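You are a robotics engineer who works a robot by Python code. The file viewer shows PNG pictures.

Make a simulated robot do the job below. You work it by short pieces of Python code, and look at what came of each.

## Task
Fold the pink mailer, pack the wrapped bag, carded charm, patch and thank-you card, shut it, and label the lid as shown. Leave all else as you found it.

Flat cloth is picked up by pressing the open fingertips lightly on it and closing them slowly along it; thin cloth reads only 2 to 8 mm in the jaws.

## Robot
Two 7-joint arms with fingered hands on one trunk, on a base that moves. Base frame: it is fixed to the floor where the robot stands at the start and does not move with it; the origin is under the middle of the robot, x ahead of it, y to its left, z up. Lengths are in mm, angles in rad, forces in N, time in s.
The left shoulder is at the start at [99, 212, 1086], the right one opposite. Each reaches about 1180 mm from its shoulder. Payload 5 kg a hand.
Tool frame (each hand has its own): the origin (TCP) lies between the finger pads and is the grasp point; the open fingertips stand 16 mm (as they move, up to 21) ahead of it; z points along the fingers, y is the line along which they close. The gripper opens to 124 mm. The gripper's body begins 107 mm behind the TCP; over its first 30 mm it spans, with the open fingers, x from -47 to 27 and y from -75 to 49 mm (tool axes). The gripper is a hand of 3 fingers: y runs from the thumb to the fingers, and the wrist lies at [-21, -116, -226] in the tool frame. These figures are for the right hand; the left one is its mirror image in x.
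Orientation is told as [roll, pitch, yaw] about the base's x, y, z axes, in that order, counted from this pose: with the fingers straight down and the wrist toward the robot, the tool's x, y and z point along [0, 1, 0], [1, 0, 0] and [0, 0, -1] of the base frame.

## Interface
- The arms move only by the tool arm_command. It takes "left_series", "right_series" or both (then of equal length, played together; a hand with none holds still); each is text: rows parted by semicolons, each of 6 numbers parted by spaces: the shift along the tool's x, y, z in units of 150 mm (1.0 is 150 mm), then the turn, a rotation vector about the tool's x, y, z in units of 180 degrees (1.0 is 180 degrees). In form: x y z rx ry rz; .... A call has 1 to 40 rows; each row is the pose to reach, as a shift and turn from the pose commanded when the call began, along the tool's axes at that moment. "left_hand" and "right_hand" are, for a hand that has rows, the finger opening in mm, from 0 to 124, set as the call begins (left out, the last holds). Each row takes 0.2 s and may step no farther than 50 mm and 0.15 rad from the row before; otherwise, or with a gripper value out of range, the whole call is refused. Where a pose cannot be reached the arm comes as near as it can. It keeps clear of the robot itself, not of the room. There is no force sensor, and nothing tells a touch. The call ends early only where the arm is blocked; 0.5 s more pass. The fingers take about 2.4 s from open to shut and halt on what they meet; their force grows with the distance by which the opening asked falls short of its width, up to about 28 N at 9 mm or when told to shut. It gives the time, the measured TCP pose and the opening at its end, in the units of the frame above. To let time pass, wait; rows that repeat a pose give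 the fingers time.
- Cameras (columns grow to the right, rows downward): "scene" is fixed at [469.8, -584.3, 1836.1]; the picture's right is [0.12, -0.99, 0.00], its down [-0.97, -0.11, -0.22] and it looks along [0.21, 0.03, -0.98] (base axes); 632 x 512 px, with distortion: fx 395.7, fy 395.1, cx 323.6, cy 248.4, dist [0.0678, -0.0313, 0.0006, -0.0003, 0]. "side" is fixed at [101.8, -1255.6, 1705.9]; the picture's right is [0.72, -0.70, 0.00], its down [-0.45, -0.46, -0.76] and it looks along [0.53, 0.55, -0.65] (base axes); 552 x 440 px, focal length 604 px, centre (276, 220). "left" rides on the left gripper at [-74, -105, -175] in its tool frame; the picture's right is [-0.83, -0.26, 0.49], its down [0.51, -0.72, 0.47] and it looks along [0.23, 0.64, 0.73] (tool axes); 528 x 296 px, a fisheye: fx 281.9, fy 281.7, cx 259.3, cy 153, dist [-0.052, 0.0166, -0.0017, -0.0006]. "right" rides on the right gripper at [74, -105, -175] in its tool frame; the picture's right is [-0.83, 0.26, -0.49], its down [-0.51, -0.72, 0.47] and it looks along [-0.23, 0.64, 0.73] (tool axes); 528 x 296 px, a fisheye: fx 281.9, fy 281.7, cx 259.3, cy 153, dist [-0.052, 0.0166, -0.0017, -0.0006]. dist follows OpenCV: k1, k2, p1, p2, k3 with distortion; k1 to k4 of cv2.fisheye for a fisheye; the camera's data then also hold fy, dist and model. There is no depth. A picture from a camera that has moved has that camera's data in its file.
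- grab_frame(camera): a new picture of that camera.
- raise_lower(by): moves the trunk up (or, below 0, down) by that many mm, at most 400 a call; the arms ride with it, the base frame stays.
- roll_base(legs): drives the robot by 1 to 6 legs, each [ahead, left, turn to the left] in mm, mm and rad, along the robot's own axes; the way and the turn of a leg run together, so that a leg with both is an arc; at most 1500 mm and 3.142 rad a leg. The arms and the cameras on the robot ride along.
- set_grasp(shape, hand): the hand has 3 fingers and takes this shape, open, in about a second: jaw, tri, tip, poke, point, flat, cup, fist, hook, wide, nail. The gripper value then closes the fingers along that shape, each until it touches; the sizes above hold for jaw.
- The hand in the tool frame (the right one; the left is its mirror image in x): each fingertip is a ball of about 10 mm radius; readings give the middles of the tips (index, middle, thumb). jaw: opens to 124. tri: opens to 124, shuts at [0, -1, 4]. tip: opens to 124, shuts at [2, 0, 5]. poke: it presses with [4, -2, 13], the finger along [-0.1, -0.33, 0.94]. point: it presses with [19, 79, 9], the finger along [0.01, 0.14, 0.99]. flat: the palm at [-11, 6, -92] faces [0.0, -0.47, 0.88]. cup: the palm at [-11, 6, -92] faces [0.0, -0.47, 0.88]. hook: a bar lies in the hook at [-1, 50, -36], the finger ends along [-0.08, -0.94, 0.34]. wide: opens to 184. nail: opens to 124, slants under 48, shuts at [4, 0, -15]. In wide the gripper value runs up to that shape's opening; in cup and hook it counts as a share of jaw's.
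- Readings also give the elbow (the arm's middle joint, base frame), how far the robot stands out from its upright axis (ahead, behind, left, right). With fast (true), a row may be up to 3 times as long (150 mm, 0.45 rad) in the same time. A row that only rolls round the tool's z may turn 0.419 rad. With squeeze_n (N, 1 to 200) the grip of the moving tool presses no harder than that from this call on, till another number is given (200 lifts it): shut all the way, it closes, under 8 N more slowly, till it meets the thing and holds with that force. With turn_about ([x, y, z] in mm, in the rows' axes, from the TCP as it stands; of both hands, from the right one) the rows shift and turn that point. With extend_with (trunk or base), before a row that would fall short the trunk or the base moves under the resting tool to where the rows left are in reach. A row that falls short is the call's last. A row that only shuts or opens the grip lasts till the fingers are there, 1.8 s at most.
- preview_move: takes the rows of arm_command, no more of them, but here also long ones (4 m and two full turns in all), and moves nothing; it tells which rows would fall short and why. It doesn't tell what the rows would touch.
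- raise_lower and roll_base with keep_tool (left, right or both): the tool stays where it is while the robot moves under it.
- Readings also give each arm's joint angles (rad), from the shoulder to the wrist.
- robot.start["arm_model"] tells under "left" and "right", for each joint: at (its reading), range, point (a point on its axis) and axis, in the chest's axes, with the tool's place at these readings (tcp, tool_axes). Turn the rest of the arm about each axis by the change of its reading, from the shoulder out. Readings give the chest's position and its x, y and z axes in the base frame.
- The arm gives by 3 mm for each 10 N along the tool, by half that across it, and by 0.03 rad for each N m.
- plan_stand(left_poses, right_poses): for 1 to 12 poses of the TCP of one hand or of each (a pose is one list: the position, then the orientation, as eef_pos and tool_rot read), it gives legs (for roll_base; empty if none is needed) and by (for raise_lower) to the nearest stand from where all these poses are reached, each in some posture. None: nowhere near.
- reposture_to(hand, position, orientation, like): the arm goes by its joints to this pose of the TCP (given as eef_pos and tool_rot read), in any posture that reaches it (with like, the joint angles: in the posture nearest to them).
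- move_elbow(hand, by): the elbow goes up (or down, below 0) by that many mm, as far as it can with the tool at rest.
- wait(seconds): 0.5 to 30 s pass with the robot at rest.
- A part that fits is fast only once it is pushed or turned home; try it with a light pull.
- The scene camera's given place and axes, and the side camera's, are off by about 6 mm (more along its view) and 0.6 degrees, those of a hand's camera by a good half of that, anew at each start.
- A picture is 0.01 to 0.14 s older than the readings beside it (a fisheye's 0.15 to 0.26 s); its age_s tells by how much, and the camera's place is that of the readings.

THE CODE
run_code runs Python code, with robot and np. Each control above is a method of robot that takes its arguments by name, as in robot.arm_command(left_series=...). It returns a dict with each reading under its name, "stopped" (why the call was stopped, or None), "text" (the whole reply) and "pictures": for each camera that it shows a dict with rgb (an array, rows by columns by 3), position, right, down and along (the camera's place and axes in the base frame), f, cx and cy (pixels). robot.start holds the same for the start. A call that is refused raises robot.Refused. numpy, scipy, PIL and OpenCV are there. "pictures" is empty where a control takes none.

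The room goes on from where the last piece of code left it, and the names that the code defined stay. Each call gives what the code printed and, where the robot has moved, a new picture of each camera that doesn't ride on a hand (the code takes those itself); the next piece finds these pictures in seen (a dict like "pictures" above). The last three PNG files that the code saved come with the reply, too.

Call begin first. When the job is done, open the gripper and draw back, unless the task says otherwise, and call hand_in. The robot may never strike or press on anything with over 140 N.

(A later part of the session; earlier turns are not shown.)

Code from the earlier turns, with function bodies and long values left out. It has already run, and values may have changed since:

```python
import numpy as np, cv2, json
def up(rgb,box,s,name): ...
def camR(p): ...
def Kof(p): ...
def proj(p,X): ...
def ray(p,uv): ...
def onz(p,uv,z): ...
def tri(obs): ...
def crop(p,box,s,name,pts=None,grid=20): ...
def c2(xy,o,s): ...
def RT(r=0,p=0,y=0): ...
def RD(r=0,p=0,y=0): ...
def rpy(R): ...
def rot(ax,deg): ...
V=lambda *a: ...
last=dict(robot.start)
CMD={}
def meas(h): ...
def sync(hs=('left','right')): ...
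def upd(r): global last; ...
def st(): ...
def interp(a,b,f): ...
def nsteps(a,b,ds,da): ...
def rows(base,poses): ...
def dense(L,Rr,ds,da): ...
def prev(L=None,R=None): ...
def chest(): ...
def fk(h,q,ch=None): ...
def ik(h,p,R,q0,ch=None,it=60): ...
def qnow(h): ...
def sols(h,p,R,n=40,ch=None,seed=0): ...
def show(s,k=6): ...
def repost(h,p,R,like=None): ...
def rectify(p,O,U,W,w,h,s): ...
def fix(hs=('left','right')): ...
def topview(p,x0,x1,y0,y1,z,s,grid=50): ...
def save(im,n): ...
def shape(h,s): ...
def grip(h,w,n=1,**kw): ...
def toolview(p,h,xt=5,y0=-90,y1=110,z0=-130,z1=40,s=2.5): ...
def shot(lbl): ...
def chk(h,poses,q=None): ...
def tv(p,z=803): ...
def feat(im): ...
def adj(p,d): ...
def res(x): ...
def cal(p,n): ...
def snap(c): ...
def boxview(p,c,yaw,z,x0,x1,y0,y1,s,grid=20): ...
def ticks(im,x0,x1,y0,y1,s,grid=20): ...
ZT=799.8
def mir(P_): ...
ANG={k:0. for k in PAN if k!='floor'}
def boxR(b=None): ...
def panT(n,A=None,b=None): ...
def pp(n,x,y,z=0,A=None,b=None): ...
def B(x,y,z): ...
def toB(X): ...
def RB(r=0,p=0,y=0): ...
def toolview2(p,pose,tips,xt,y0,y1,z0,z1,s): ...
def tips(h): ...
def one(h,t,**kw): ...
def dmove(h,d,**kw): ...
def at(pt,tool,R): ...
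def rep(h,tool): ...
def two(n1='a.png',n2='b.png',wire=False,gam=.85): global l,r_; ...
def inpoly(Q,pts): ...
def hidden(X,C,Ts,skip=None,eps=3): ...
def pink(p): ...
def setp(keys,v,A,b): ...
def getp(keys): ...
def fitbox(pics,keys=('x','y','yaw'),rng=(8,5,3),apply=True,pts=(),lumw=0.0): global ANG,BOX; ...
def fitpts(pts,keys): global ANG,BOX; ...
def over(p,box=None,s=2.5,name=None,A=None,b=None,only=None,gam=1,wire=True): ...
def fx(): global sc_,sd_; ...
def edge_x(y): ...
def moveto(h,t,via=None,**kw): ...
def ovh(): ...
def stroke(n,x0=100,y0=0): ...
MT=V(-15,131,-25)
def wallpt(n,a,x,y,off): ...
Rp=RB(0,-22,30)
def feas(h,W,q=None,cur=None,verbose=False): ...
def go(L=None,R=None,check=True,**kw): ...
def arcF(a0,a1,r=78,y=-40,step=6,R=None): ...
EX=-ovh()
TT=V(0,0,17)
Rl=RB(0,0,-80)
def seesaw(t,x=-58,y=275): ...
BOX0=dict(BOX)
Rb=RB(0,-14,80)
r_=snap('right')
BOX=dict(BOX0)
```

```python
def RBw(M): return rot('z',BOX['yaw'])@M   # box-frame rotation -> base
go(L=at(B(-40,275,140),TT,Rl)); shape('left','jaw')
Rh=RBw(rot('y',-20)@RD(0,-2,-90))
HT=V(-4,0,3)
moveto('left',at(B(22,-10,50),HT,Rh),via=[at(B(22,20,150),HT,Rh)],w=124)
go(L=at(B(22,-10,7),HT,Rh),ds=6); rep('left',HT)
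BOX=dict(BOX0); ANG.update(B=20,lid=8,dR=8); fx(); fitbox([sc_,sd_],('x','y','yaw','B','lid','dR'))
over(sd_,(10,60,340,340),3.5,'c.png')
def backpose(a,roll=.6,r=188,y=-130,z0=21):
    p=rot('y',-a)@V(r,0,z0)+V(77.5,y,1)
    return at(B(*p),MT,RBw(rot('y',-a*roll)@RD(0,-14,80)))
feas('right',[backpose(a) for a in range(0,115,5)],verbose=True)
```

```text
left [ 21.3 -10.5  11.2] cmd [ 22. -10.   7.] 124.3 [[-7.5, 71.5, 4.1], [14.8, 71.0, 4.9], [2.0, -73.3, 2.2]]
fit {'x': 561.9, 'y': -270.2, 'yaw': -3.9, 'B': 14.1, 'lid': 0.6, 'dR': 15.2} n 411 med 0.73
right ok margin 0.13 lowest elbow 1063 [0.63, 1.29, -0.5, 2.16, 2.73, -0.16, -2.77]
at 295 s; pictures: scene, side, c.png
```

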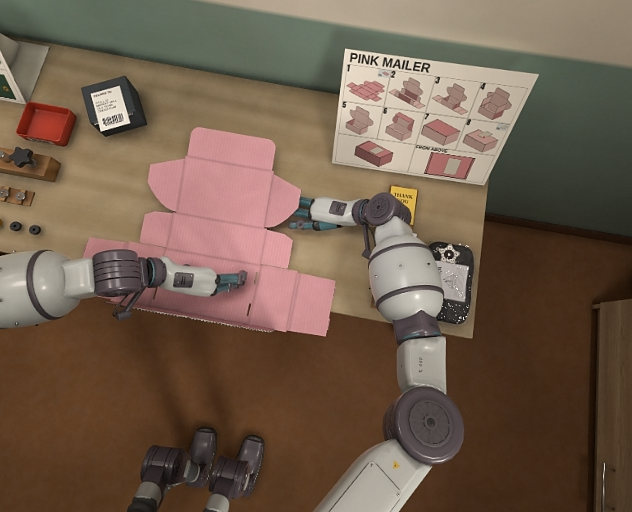

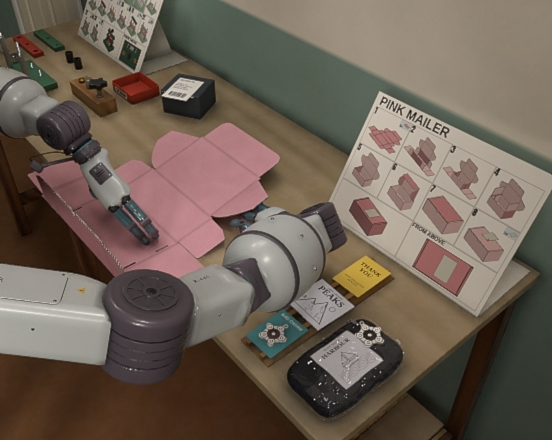

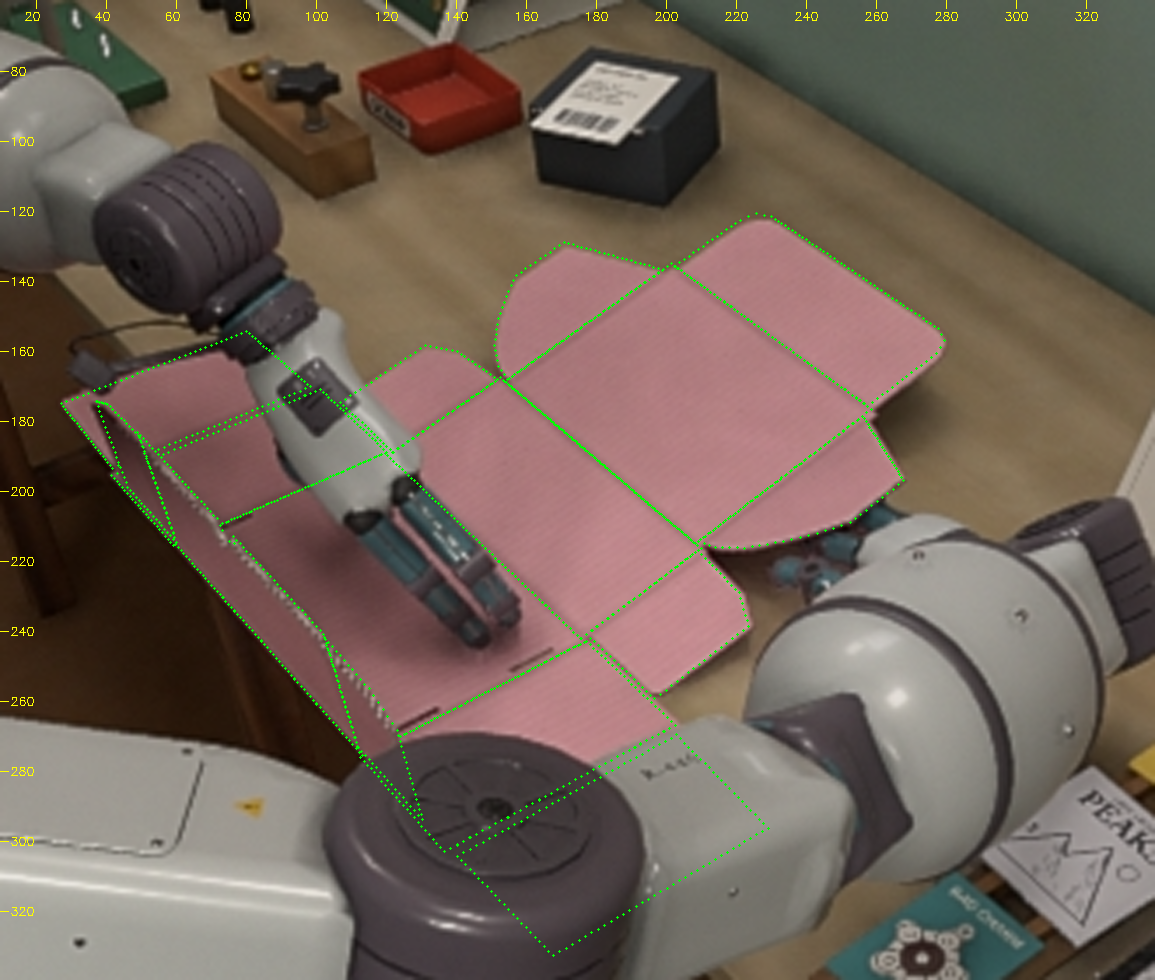

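```python
go(R=[backpose(a) for a in range(0,56,5)],ds=16); st()
ANG.update(B=62,lid=8,dR=20); fx(); l=snap('left'); r_=snap('right'); fitbox([sc_,sd_,l],('x','y','yaw','B','lid','dR'))
over(sd_,(10,60,340,340),3.5,'c.png'); over(l,None,2.2,'a.png'); over(sc_,(60,150,400,380),3.5,'b.png')
```

```text
left [ 592.7 -287.8  816.9] [ 20.1  -1.2 -95.4] w 116.0 jaw err [-0.7 -1.3  5.9] 0.8
right [ 714.4 -526.4  900.7] [-34.  -16.7  85.5] w 119.0 flat err [1.2 1.4 0.3] 0.5
t 298.4 stopped None
fit {'x': 566.0, 'y': -268.4, 'yaw': -3.4, 'B': 66.6, 'lid': 4.9, 'dR': 37.8} n 408 med 0.54
at 299 s; pictures: scene, side, c.png, a.png, b.png
```

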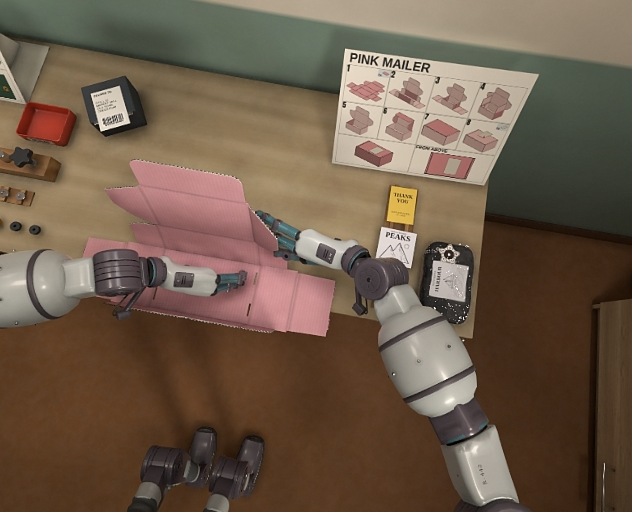

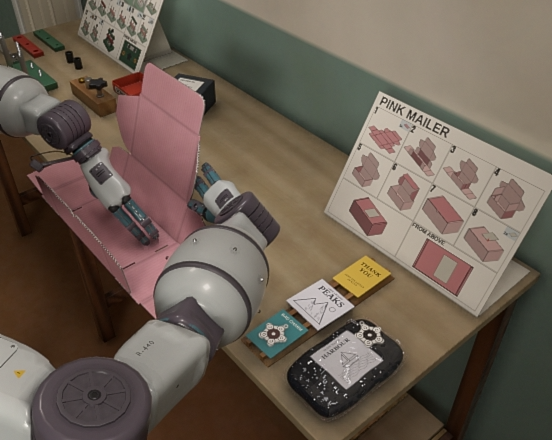

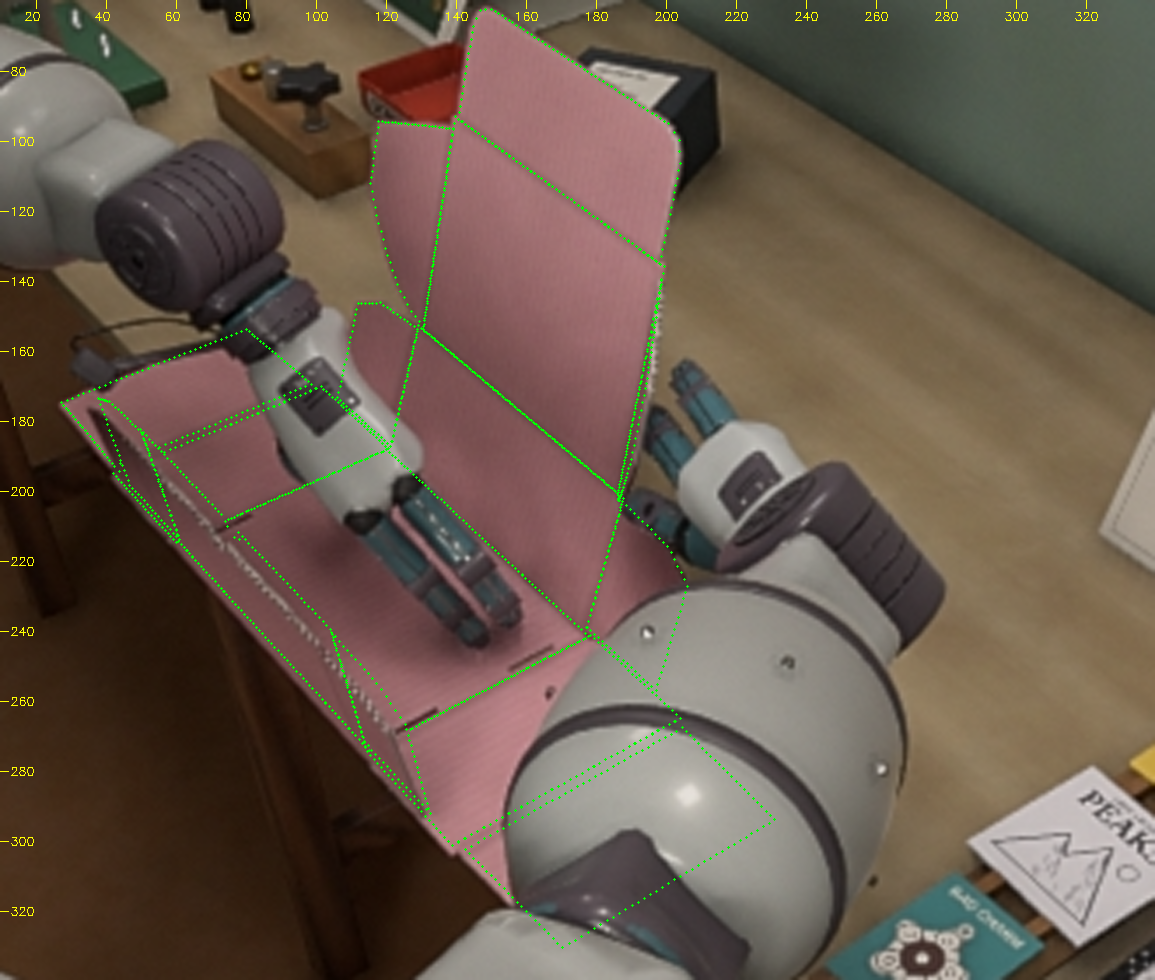

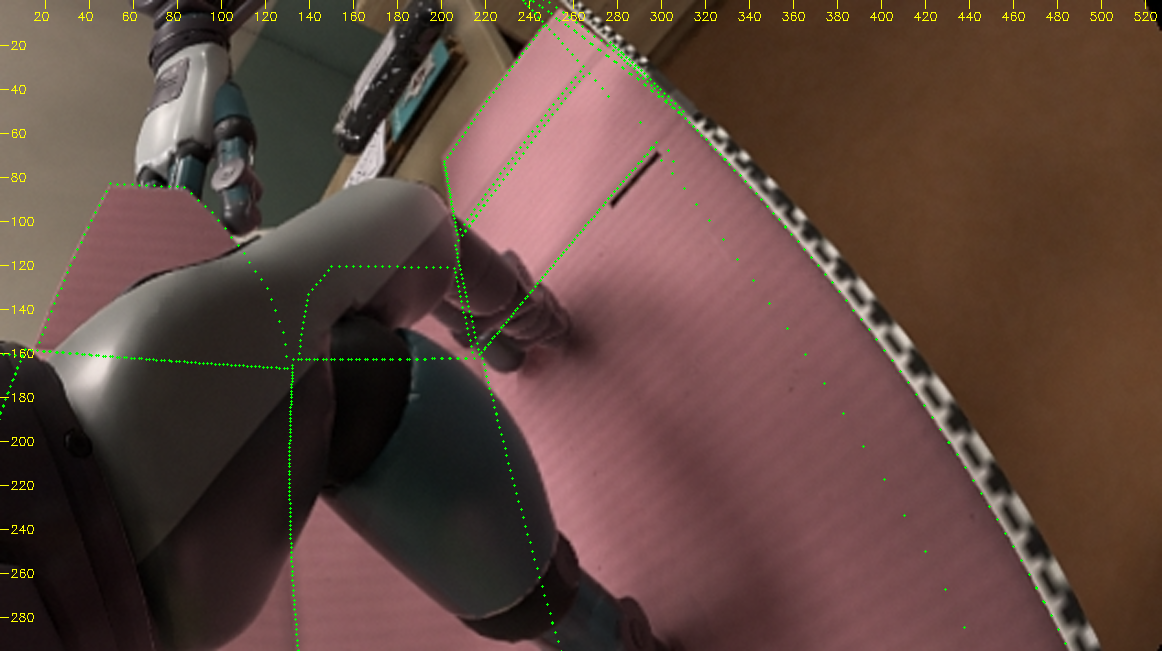

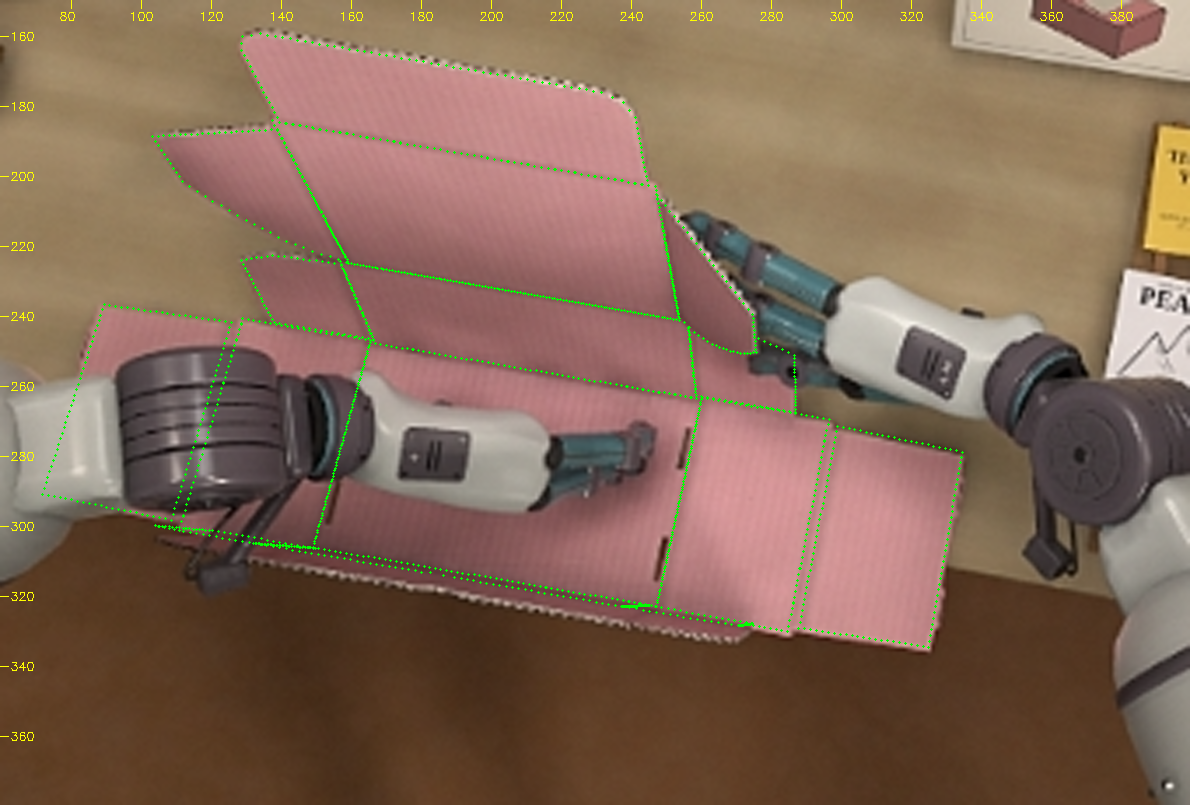

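```python
fitbox([sc_,sd_,l],('x','y','z','yaw','ry','B','lid','dR','F'),apply=False)
go(R=[backpose(a) for a in range(55,77,5)]+[backpose(76)],ds=16)
ANG.update(B=86); fx(); l=snap('left'); fitbox([sc_,sd_,l],('x','y','yaw','B','lid','dR','F')); over(sc_,(60,150,400,380),3.5,'b.png')
go(R=[backpose(a) for a in range(70,29,-5)],ds=16)
ANG.update(B=60,lid=0,dR=10); fx(); l=snap('left'); fitbox([sc_,sd_,l],('x','y','yaw','B','lid','dR','F'))
over(sd_,(10,60,340,340),3.5,'c.png'); over(sc_,(60,130,400,380),3.5,'a.png')
```

```text
fit {'x': 565.5, 'y': -269.0, 'z': 803.9, 'yaw': -3.4, 'ry': 0.6, 'B': 66.6, 'lid': 5.8, 'dR': 37.6, 'F': 82.6} n 480 med 0.38
fit {'x': 565.1, 'y': -268.2, 'yaw': -4.7, 'B': 90.1, 'lid': 0.7, 'dR': 38.8, 'F': 84.0} n 467 med 0.52
fit {'x': 564.9, 'y': -271.2, 'yaw': -4.7, 'B': 52.8, 'lid': -6.0, 'dR': 23.3, 'F': 84.0} n 414 med 0.44
at 308 s; pictures: scene, side, b.png, c.png, a.png
```

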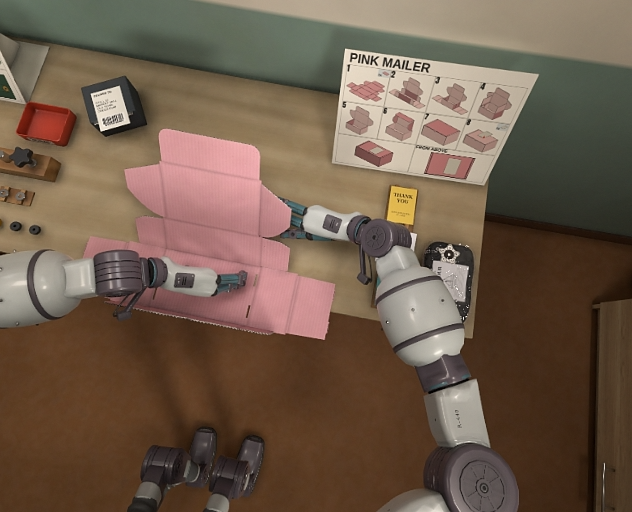

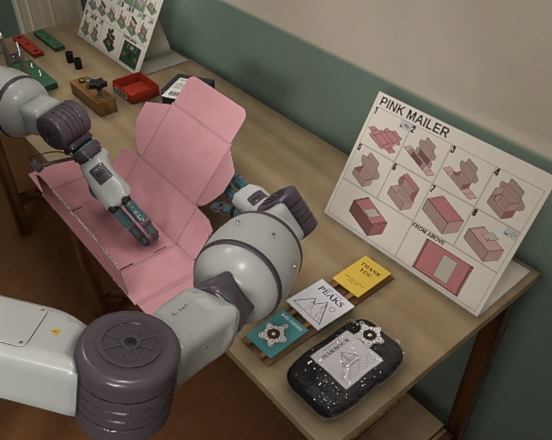

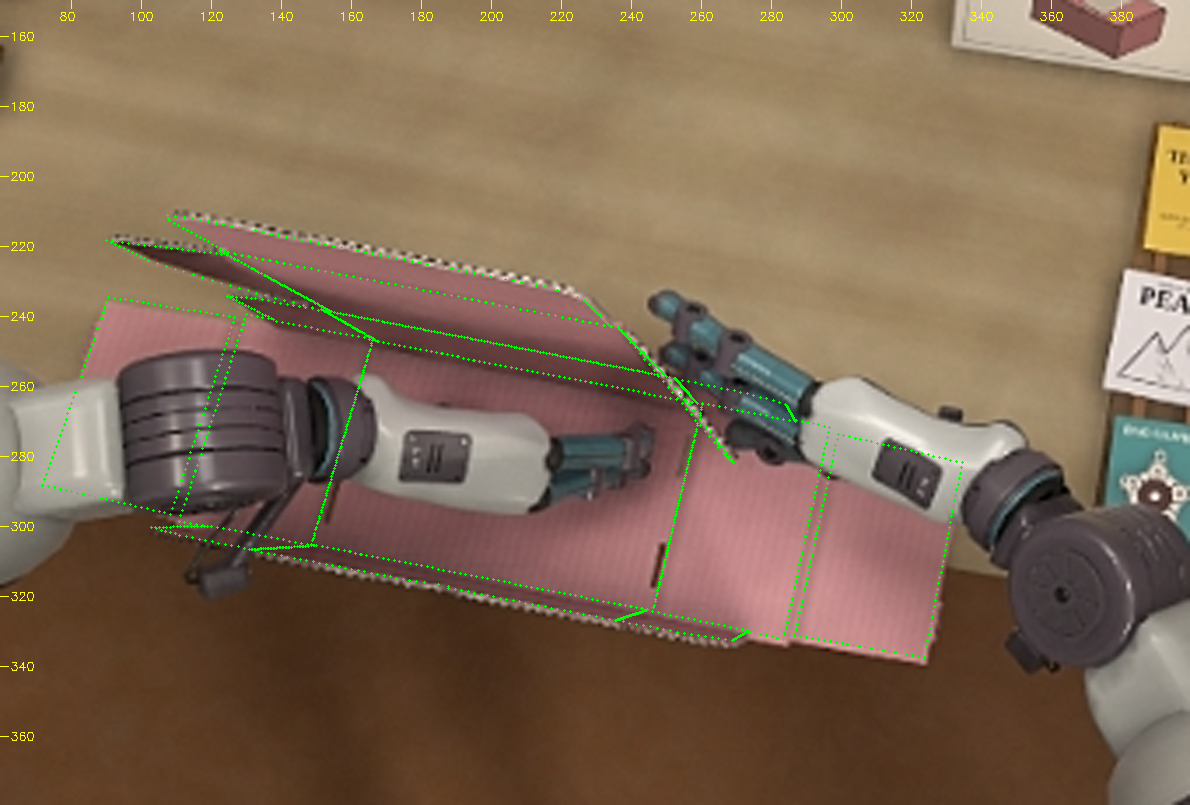

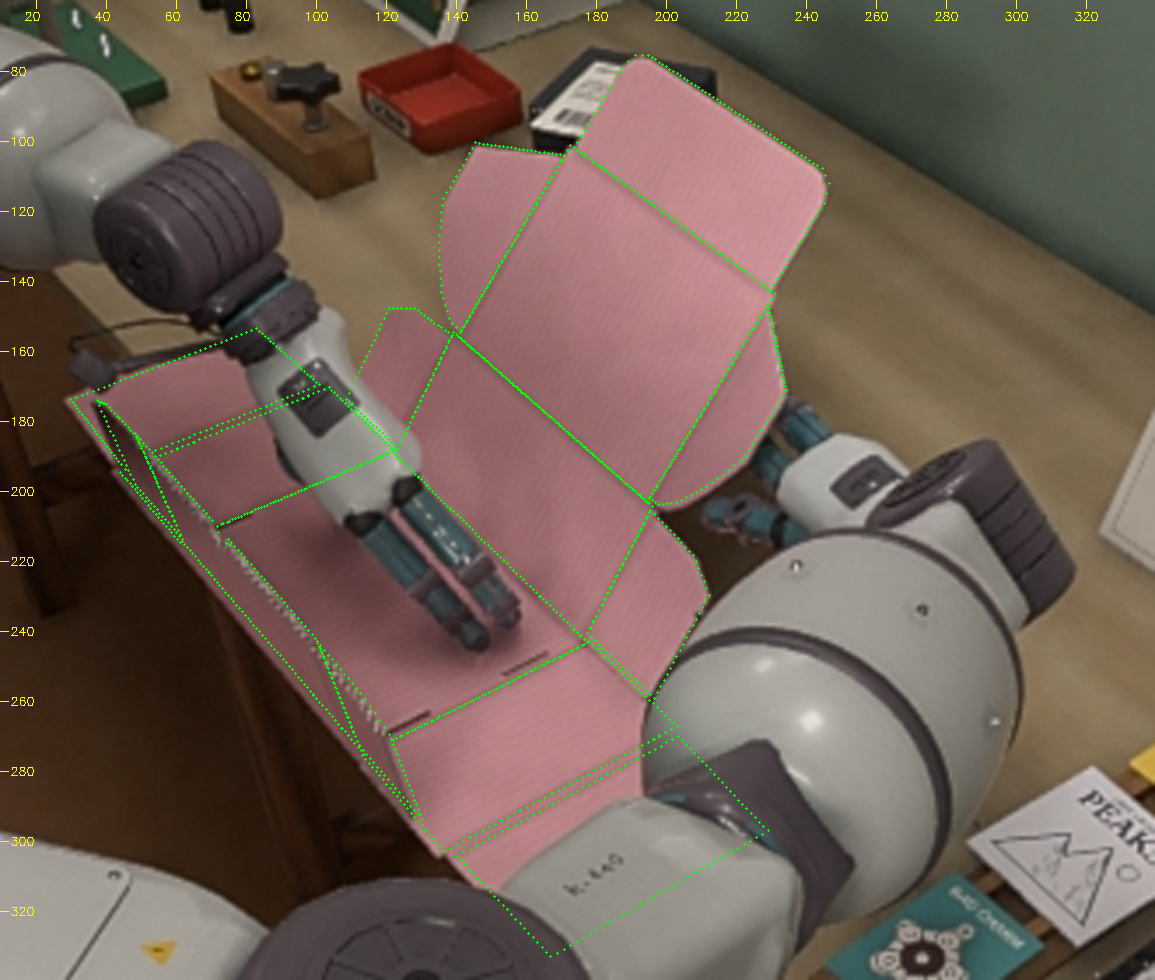

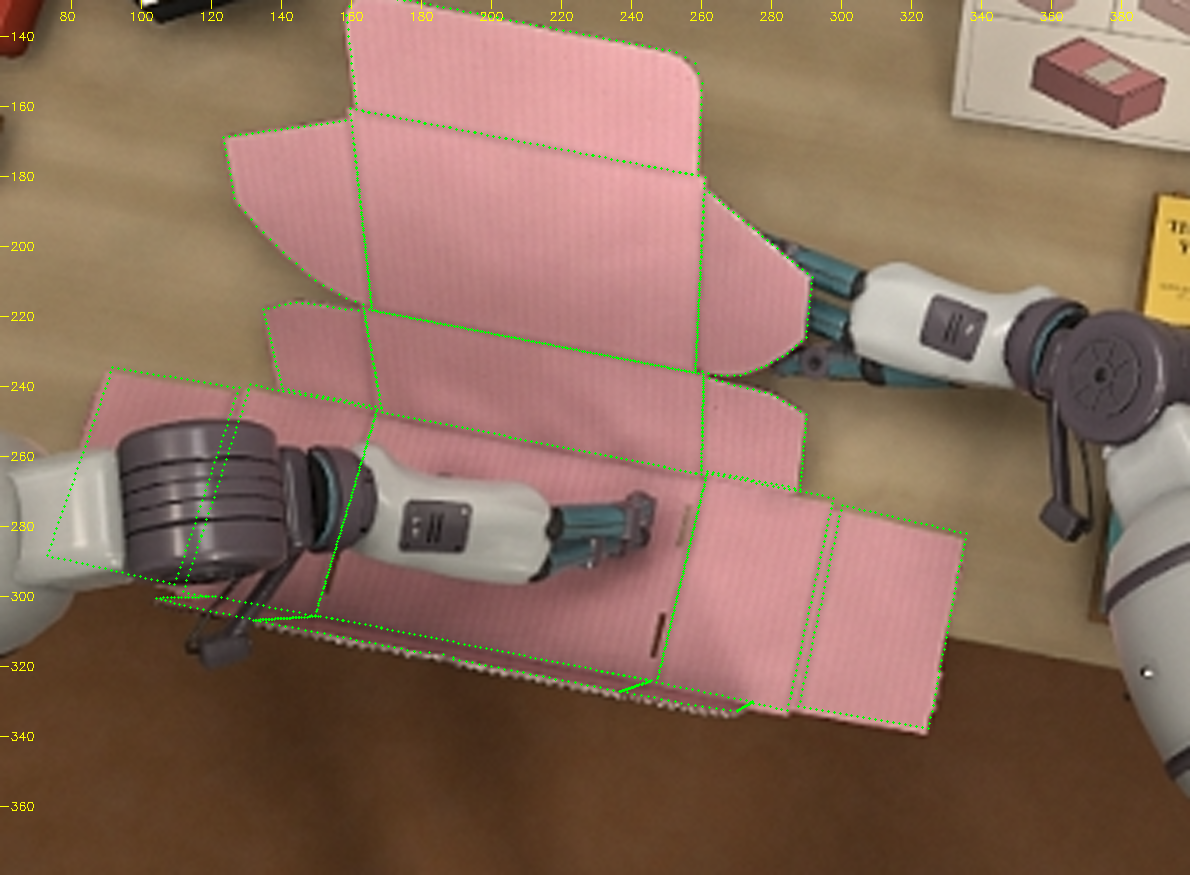

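```python
go(R=[backpose(22,y=-150),backpose(22,y=-290),at(B(150,-330,170),MT,RB(0,-10,60))],ds=25)
shape('right','jaw'); go(R=(B(0,-330,330),RB(0,0,30)),rh=100)
fx(); l=snap('left'); fitbox([sc_,sd_,l],('x','y','yaw','B','lid','dR','F'))
dmove('left',(0,0,10),ds=5); fix(['left']); T_=np.array([toB(t) for t in tips('left')]); print(T_)
ya=np.degrees(np.arctan2(T_[1,0]-T_[2,0],T_[2,1]-T_[1,1])); print(ya)
p0,R0_=CMD['left']; R1=rot('z',-ya+(-3.95-BOX['yaw']))@R0_
mid=(np.array(last['left_fingertips'][1])+np.array(last['left_fingertips'][2]))/2
go(L=[at(B(55,0,20),mid,R1),at(B(76+80,0,20),mid,R1)],ds=8)
BOX['c']=B(80,0,1.2); BOX['yaw']=-3.95
go(L=at(B(30,0,40),mid,R1))
fx(); l=snap('left'); fitbox([sc_,sd_,l],('x','y','yaw','B','lid','dR','F')); print(ovh())
over(sd_,(10,30,360,340),3.2,'c.png'); over(sc_,(60,70,400,380),3.2,'a.png')
```

```text
fit {'x': 564.1, 'y': -270.9, 'yaw': -4.8, 'B': 51.4, 'lid': -4.5, 'dR': 22.8, 'F': 84.1} n 347 med 0.48
[[ 22.3 -83.8  17.8]
 [ 45.3 -83.   25.8]
 [ 30.6  60.7  18.6]]
5.8530432115236755
fit {'x': 649.3, 'y': -270.3, 'yaw': -7.4, 'B': 65.5, 'lid': -22.5, 'dR': 19.2, 'F': 83.1} n 140 med 0.97
91.75122101561317
at 325 s; pictures: scene, side, c.png, a.png
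```

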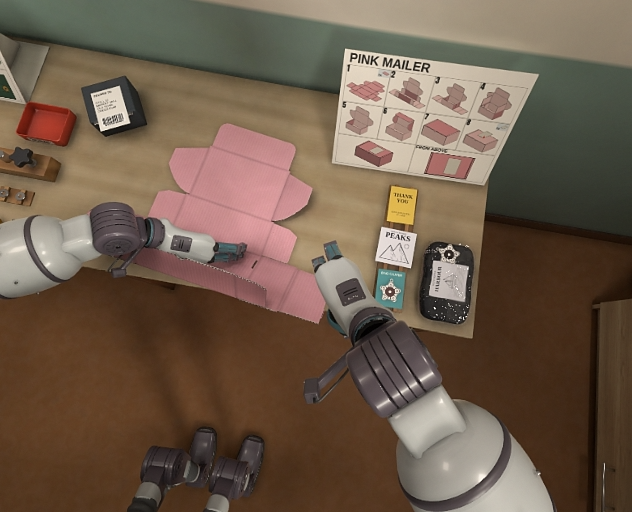

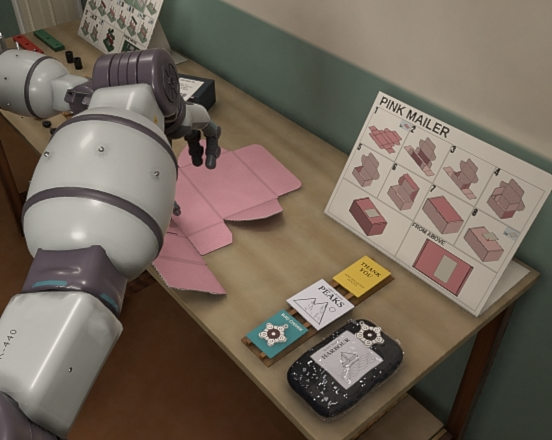

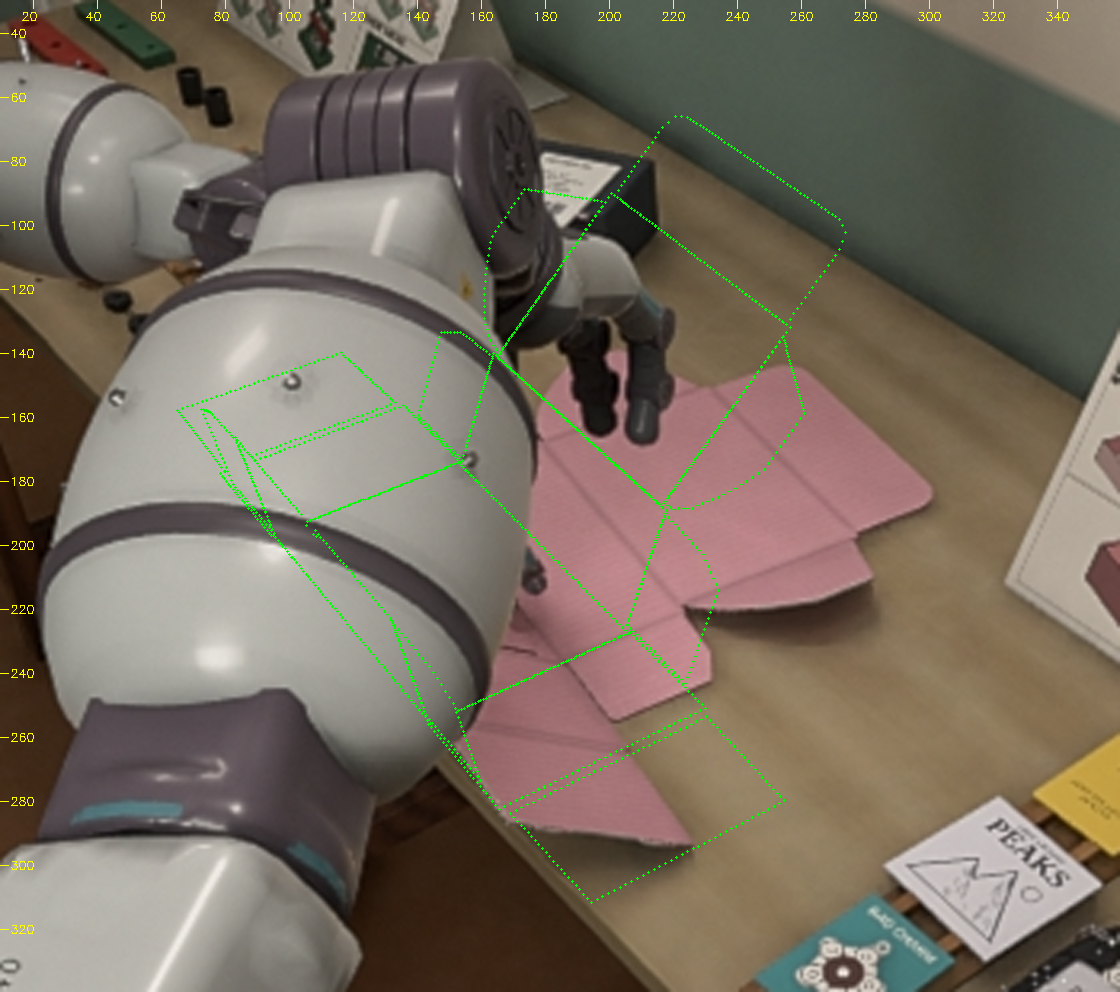

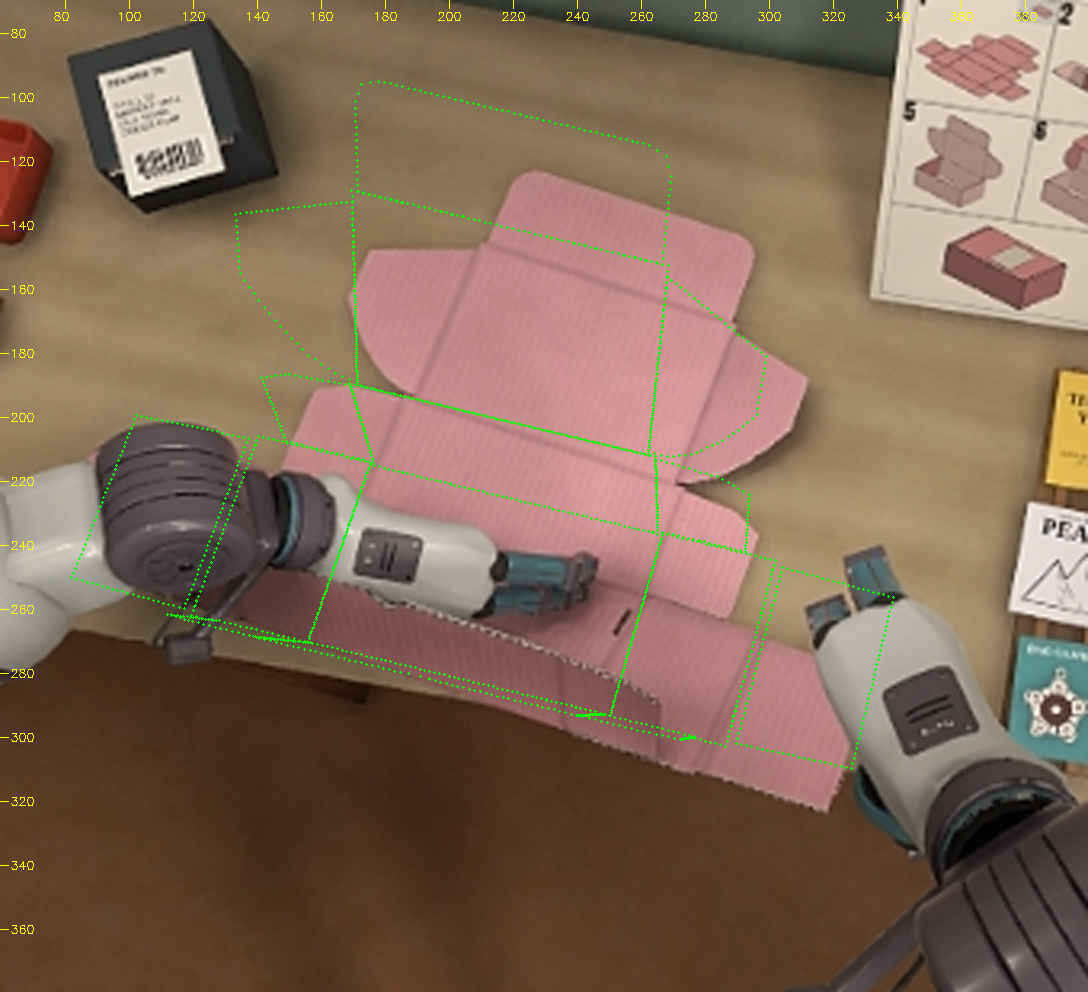

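```python
ANG.update(B=50,lid=-3,dR=22,F=84); BOX['yaw']=-11; BOX['ry']=46; BOX['c']=V(615,-280,801+56)
c3=lambda xy:c2(xy,(60,70),3.2)
c4=lambda xy:c2(xy,(10,30),3.2)
pts=[(sc_,'lid',(326,116.5),c3((484,243))),(sc_,'lid',(326,-116.5),c3((737,322))),(sc_,'lid',(174.5,-116.5),c3((677,483))),(sc_,'lid',(174.5,116.5),c3((414,394))),
(sc_,'iR',(-72,-326),c3((828,811))),(sc_,'eBR',(82,-198),c3((730,620))),(sd_,'iR',(72,-326),c4((693,848))),(sd_,'iR',(-72,-326),c4((500,818))),(sd_,'lid',(174.5,-116.5),c4((682,606))),(sd_,'eBR',(82,-198),c4((616,720))),(sd_,'lid',(326,-116.5),c4((856,535)))]
fitpts(pts,('x','y','z','yaw','ry','B','lid'))
fitbox([sc_,sd_],('x','y','z','yaw','ry','B','lid','dR','F'),rng=(5,3))
over(sd_,(10,30,360,340),3.2,'c.png'); over(sc_,(60,70,400,380),3.2,'a.png'); over(l,None,2.2,'b.png')
print(tips('left'), pp('floor',77.5,0),pp('F',-174.5,0),pp('floor',-77.5,0))
```

```text
{'x': 623.4, 'y': -262.8, 'z': 848.5, 'yaw': -12.6, 'ry': 36.6, 'B': 39.0, 'lid': -1.8} [0.6 0.8 0.5 1.  1.1 0.3 1.1 1.7 0.7 0.5 1.3]
fit {'x': 622.9, 'y': -264.0, 'z': 846.2, 'yaw': -12.1, 'ry': 35.5, 'B': 40.0, 'lid': -4.9, 'dR': 21.7, 'F': 79.7} n 331 med 0.22
[[ 646.5 -349.4  835.9]
 [ 668.2 -353.8  842.7]
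 [ 678.4 -208.7  835. ]] [ 684.6 -277.2  801.3] [ 601.6 -259.4  979. ] [ 561.2 -250.7  891.2]
at 325 s; pictures: c.png, a.png, b.png
```

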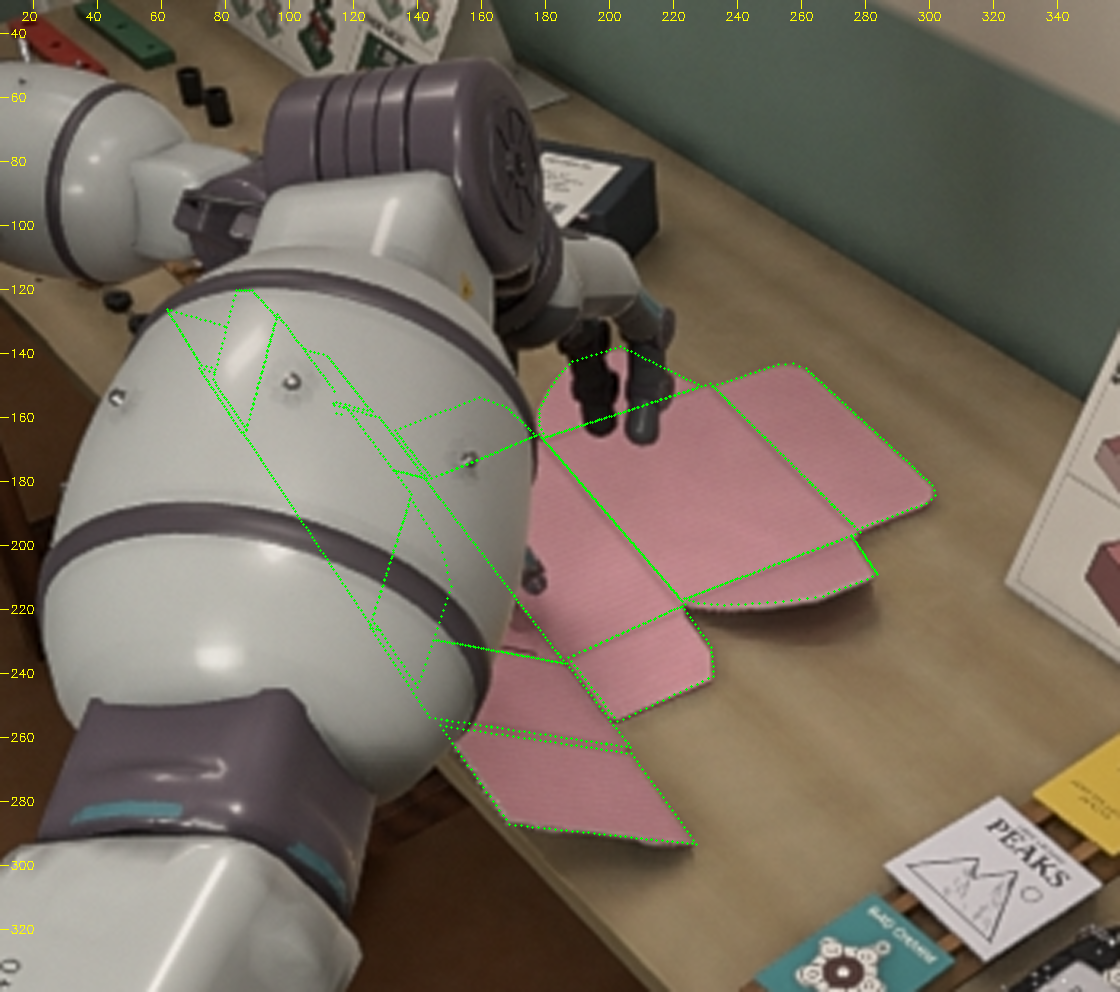

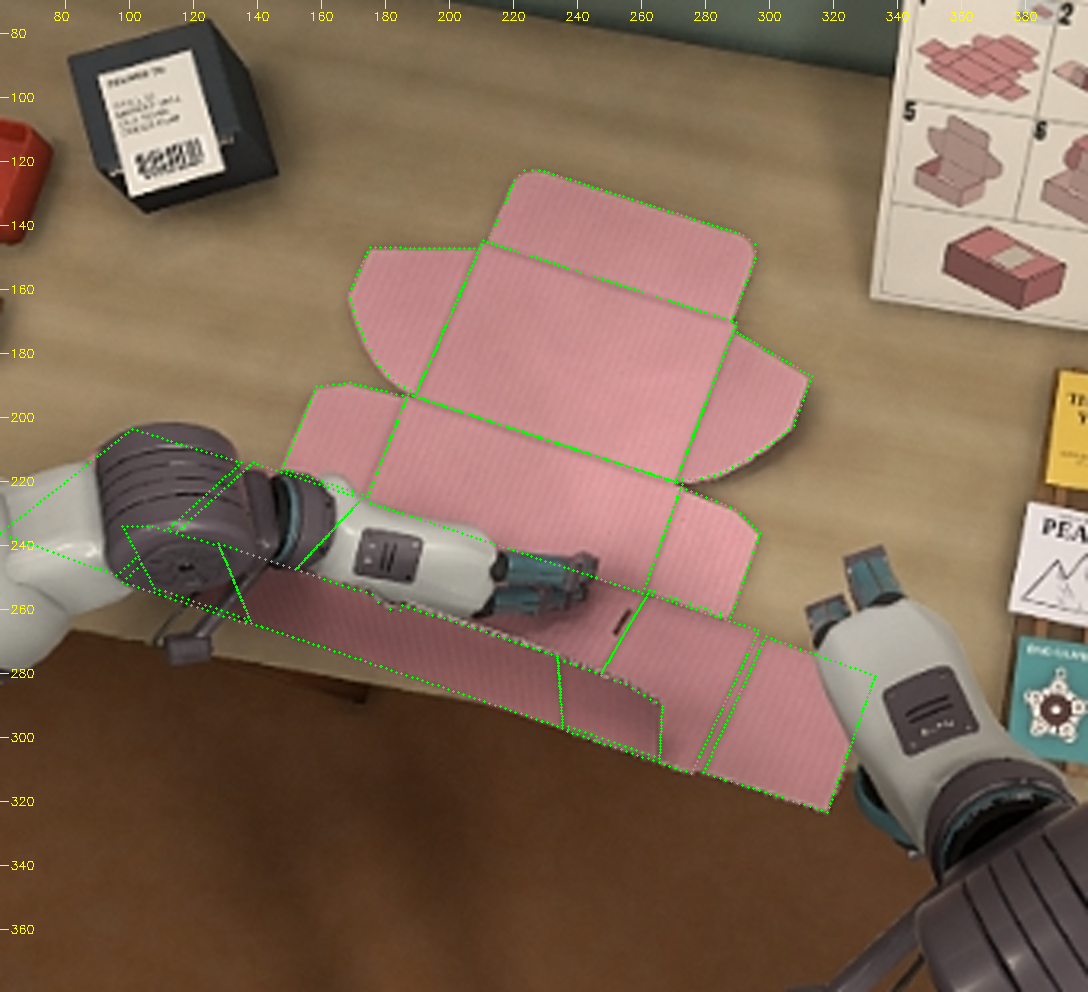

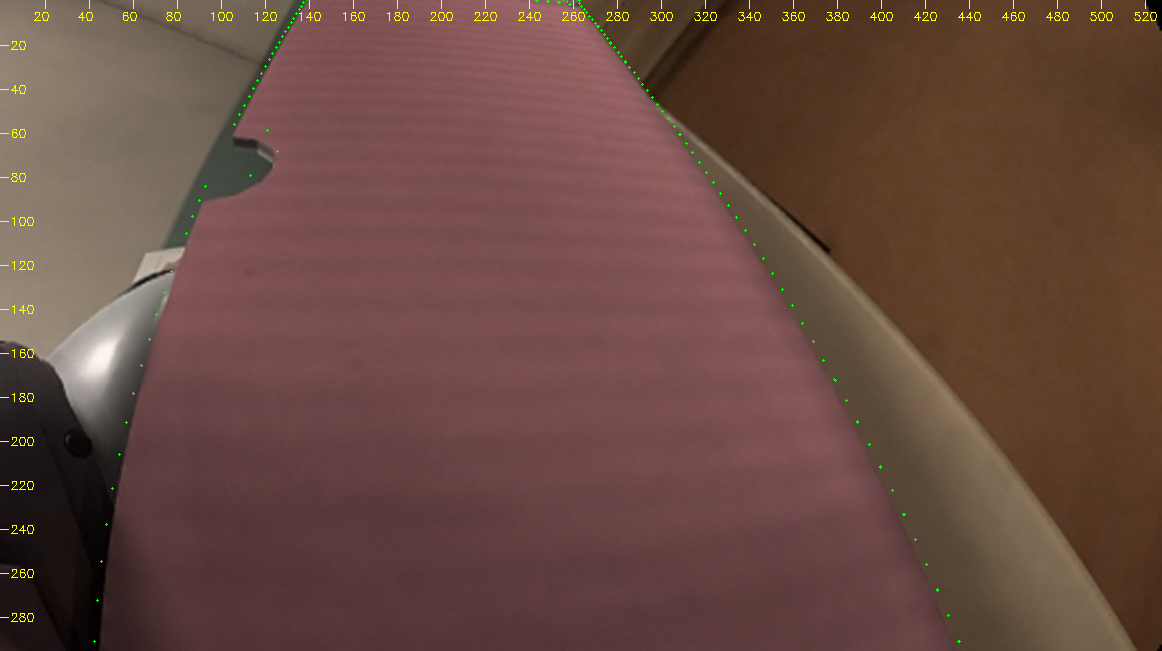

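```python
cb=pp('floor',77.5,0); BOX['c']=V(cb[0],cb[1],801)+rot('z',BOX['yaw'])@V(-77.5,0,0); BOX['ry']=0
Rh=RBw(rot('y',-20)@RD(0,-2,-90))
go(L=[at(B(32,-10,25),HT,Rh),at(B(22,-10,9),HT,Rh)],ds=5); rep('left',HT)
ANG.update(B=42,F=82)
Rq=rot('z',-3.95)@rot('y',-35)@RD(0,0,90)
MP=V(-8,0,3.5); dv=Rq@V(-16,144,3); yo=np.degrees(np.arctan2(dv[0],dv[1]))-3.95; print(yo)
Rq=rot('z',yo)@Rq; print(Rq@V(-16,144,3),Rq@(V(9,71,4)-MP),Rq@(V(0,-72,2)-MP))
go(R=[(B(-130,-330,260),RB(0,0,50)),at(B(-170,-60,140),MP,Rq)],rh=124)
fx(); l=snap('left'); r_=snap('right'); fitbox([sc_,sd_,l],('x','y','yaw','B','lid','dR','F')); print(ovh())
over(sd_,(10,30,360,340),3.2,'c.png'); over(sc_,(60,70,400,380),3.2,'a.png')
```

```text
left [ 21.1 -11.   11.6] cmd [ 22. -10.   9.] 117.7 [[-8.4, 70.7, 3.9], [14.8, 71.5, 5.1], [1.0, -72.8, 1.0]]
5.878822815140809
[ 10.  144.4   6.7] [-16.   70.5 -10.2] [ -5.  -72.2  -3.4]
infeasible right waypoint 1 [2.09, 1.39, -1.52, 2.51, 1.37, -0.91, 0.07]
Traceback (most recent call last):
  File "code48", line 9, in <module>
    go(R=[(B(-130,-330,260),RB(0,0,50)),at(B(-170,-60,140),MP,Rq)],rh=124)
    ~~^^^^^^^^^^^^^^^^^^^^^^^^^^^^^^^^^^^^^^^^^^^^^^^^^^^^^^^^^^^^^^^^^^^^
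  File "code35", line 17, in go
    if w is not None and not feas(h,w): raise RuntimeError('not moved')
                                        ^^^^^^^^^^^^^^^^^^^^^^^^^^^^^^^
RuntimeError: not moved
at 328 s; pictures: scene, side
```

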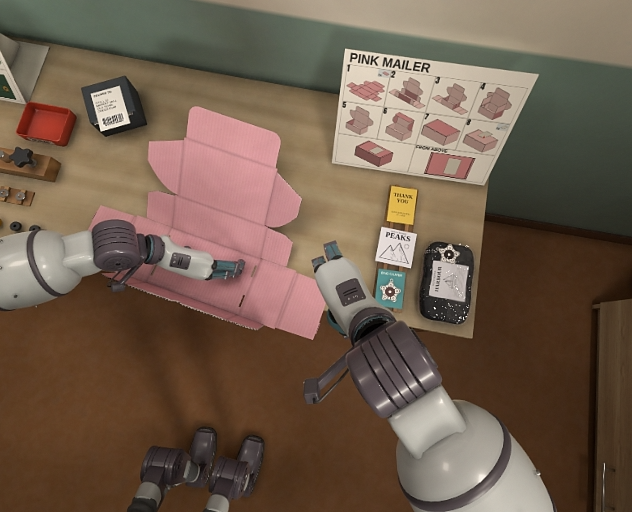

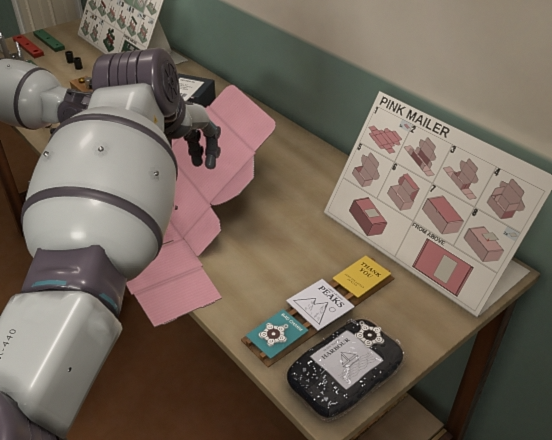

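```python
fx(); l=snap('left'); fitbox([sc_,sd_,l],('x','y','yaw','B','lid','dR','F')); print(ovh())
def TB(x,y,z): return V(edge_x(-280),-280,ZT)+rot('z',-3.95)@V(x,y,z)  # table frame: x from the edge
def toT(X): return rot('z',3.95)@(np.array(X)-V(edge_x(-280),-280,ZT))
print(toT(pp('floor',-77.5,70)),toT(pp('floor',-77.5,-70)),toT(BOX['c']))
W=[(B(-120,-330,230),RB(0,0,55)),at(TB(-90,-220,130),MP,Rq),at(TB(-90,-20,100),MP,Rq),at(TB(-85,0,24),MP,Rq)]
go(R=W,rh=124); fix(['right'])
print([toT(t) for t in tips('right')],[toT(t) for t in tips('left')])
fx(); over(sc_,(60,70,400,380),3.2,'a.png'); l=snap('left'); over(l,None,2.2,'b.png')
```

```text
fit {'x': 603.6, 'y': -259.4, 'yaw': -12.9, 'B': 41.7, 'lid': -3.9, 'dR': 22.1, 'F': 79.5} n 285 med 0.46
45.274218391010436
[-20.5 105.    1.2] [-42.3 -33.3   1.2] [45.2 23.8  1.2]
[array([-105.7,   68.7,   14.9]), array([-86.1,  70.4,  27.3]), array([-84.6, -73.2,  21.1])] [array([ 56. , -62.5,  12.8]), array([ 77.7, -65.2,  19.8]), array([84.9, 75.8, 15.1])]
at 335 s; pictures: scene, side, a.png, b.png
```

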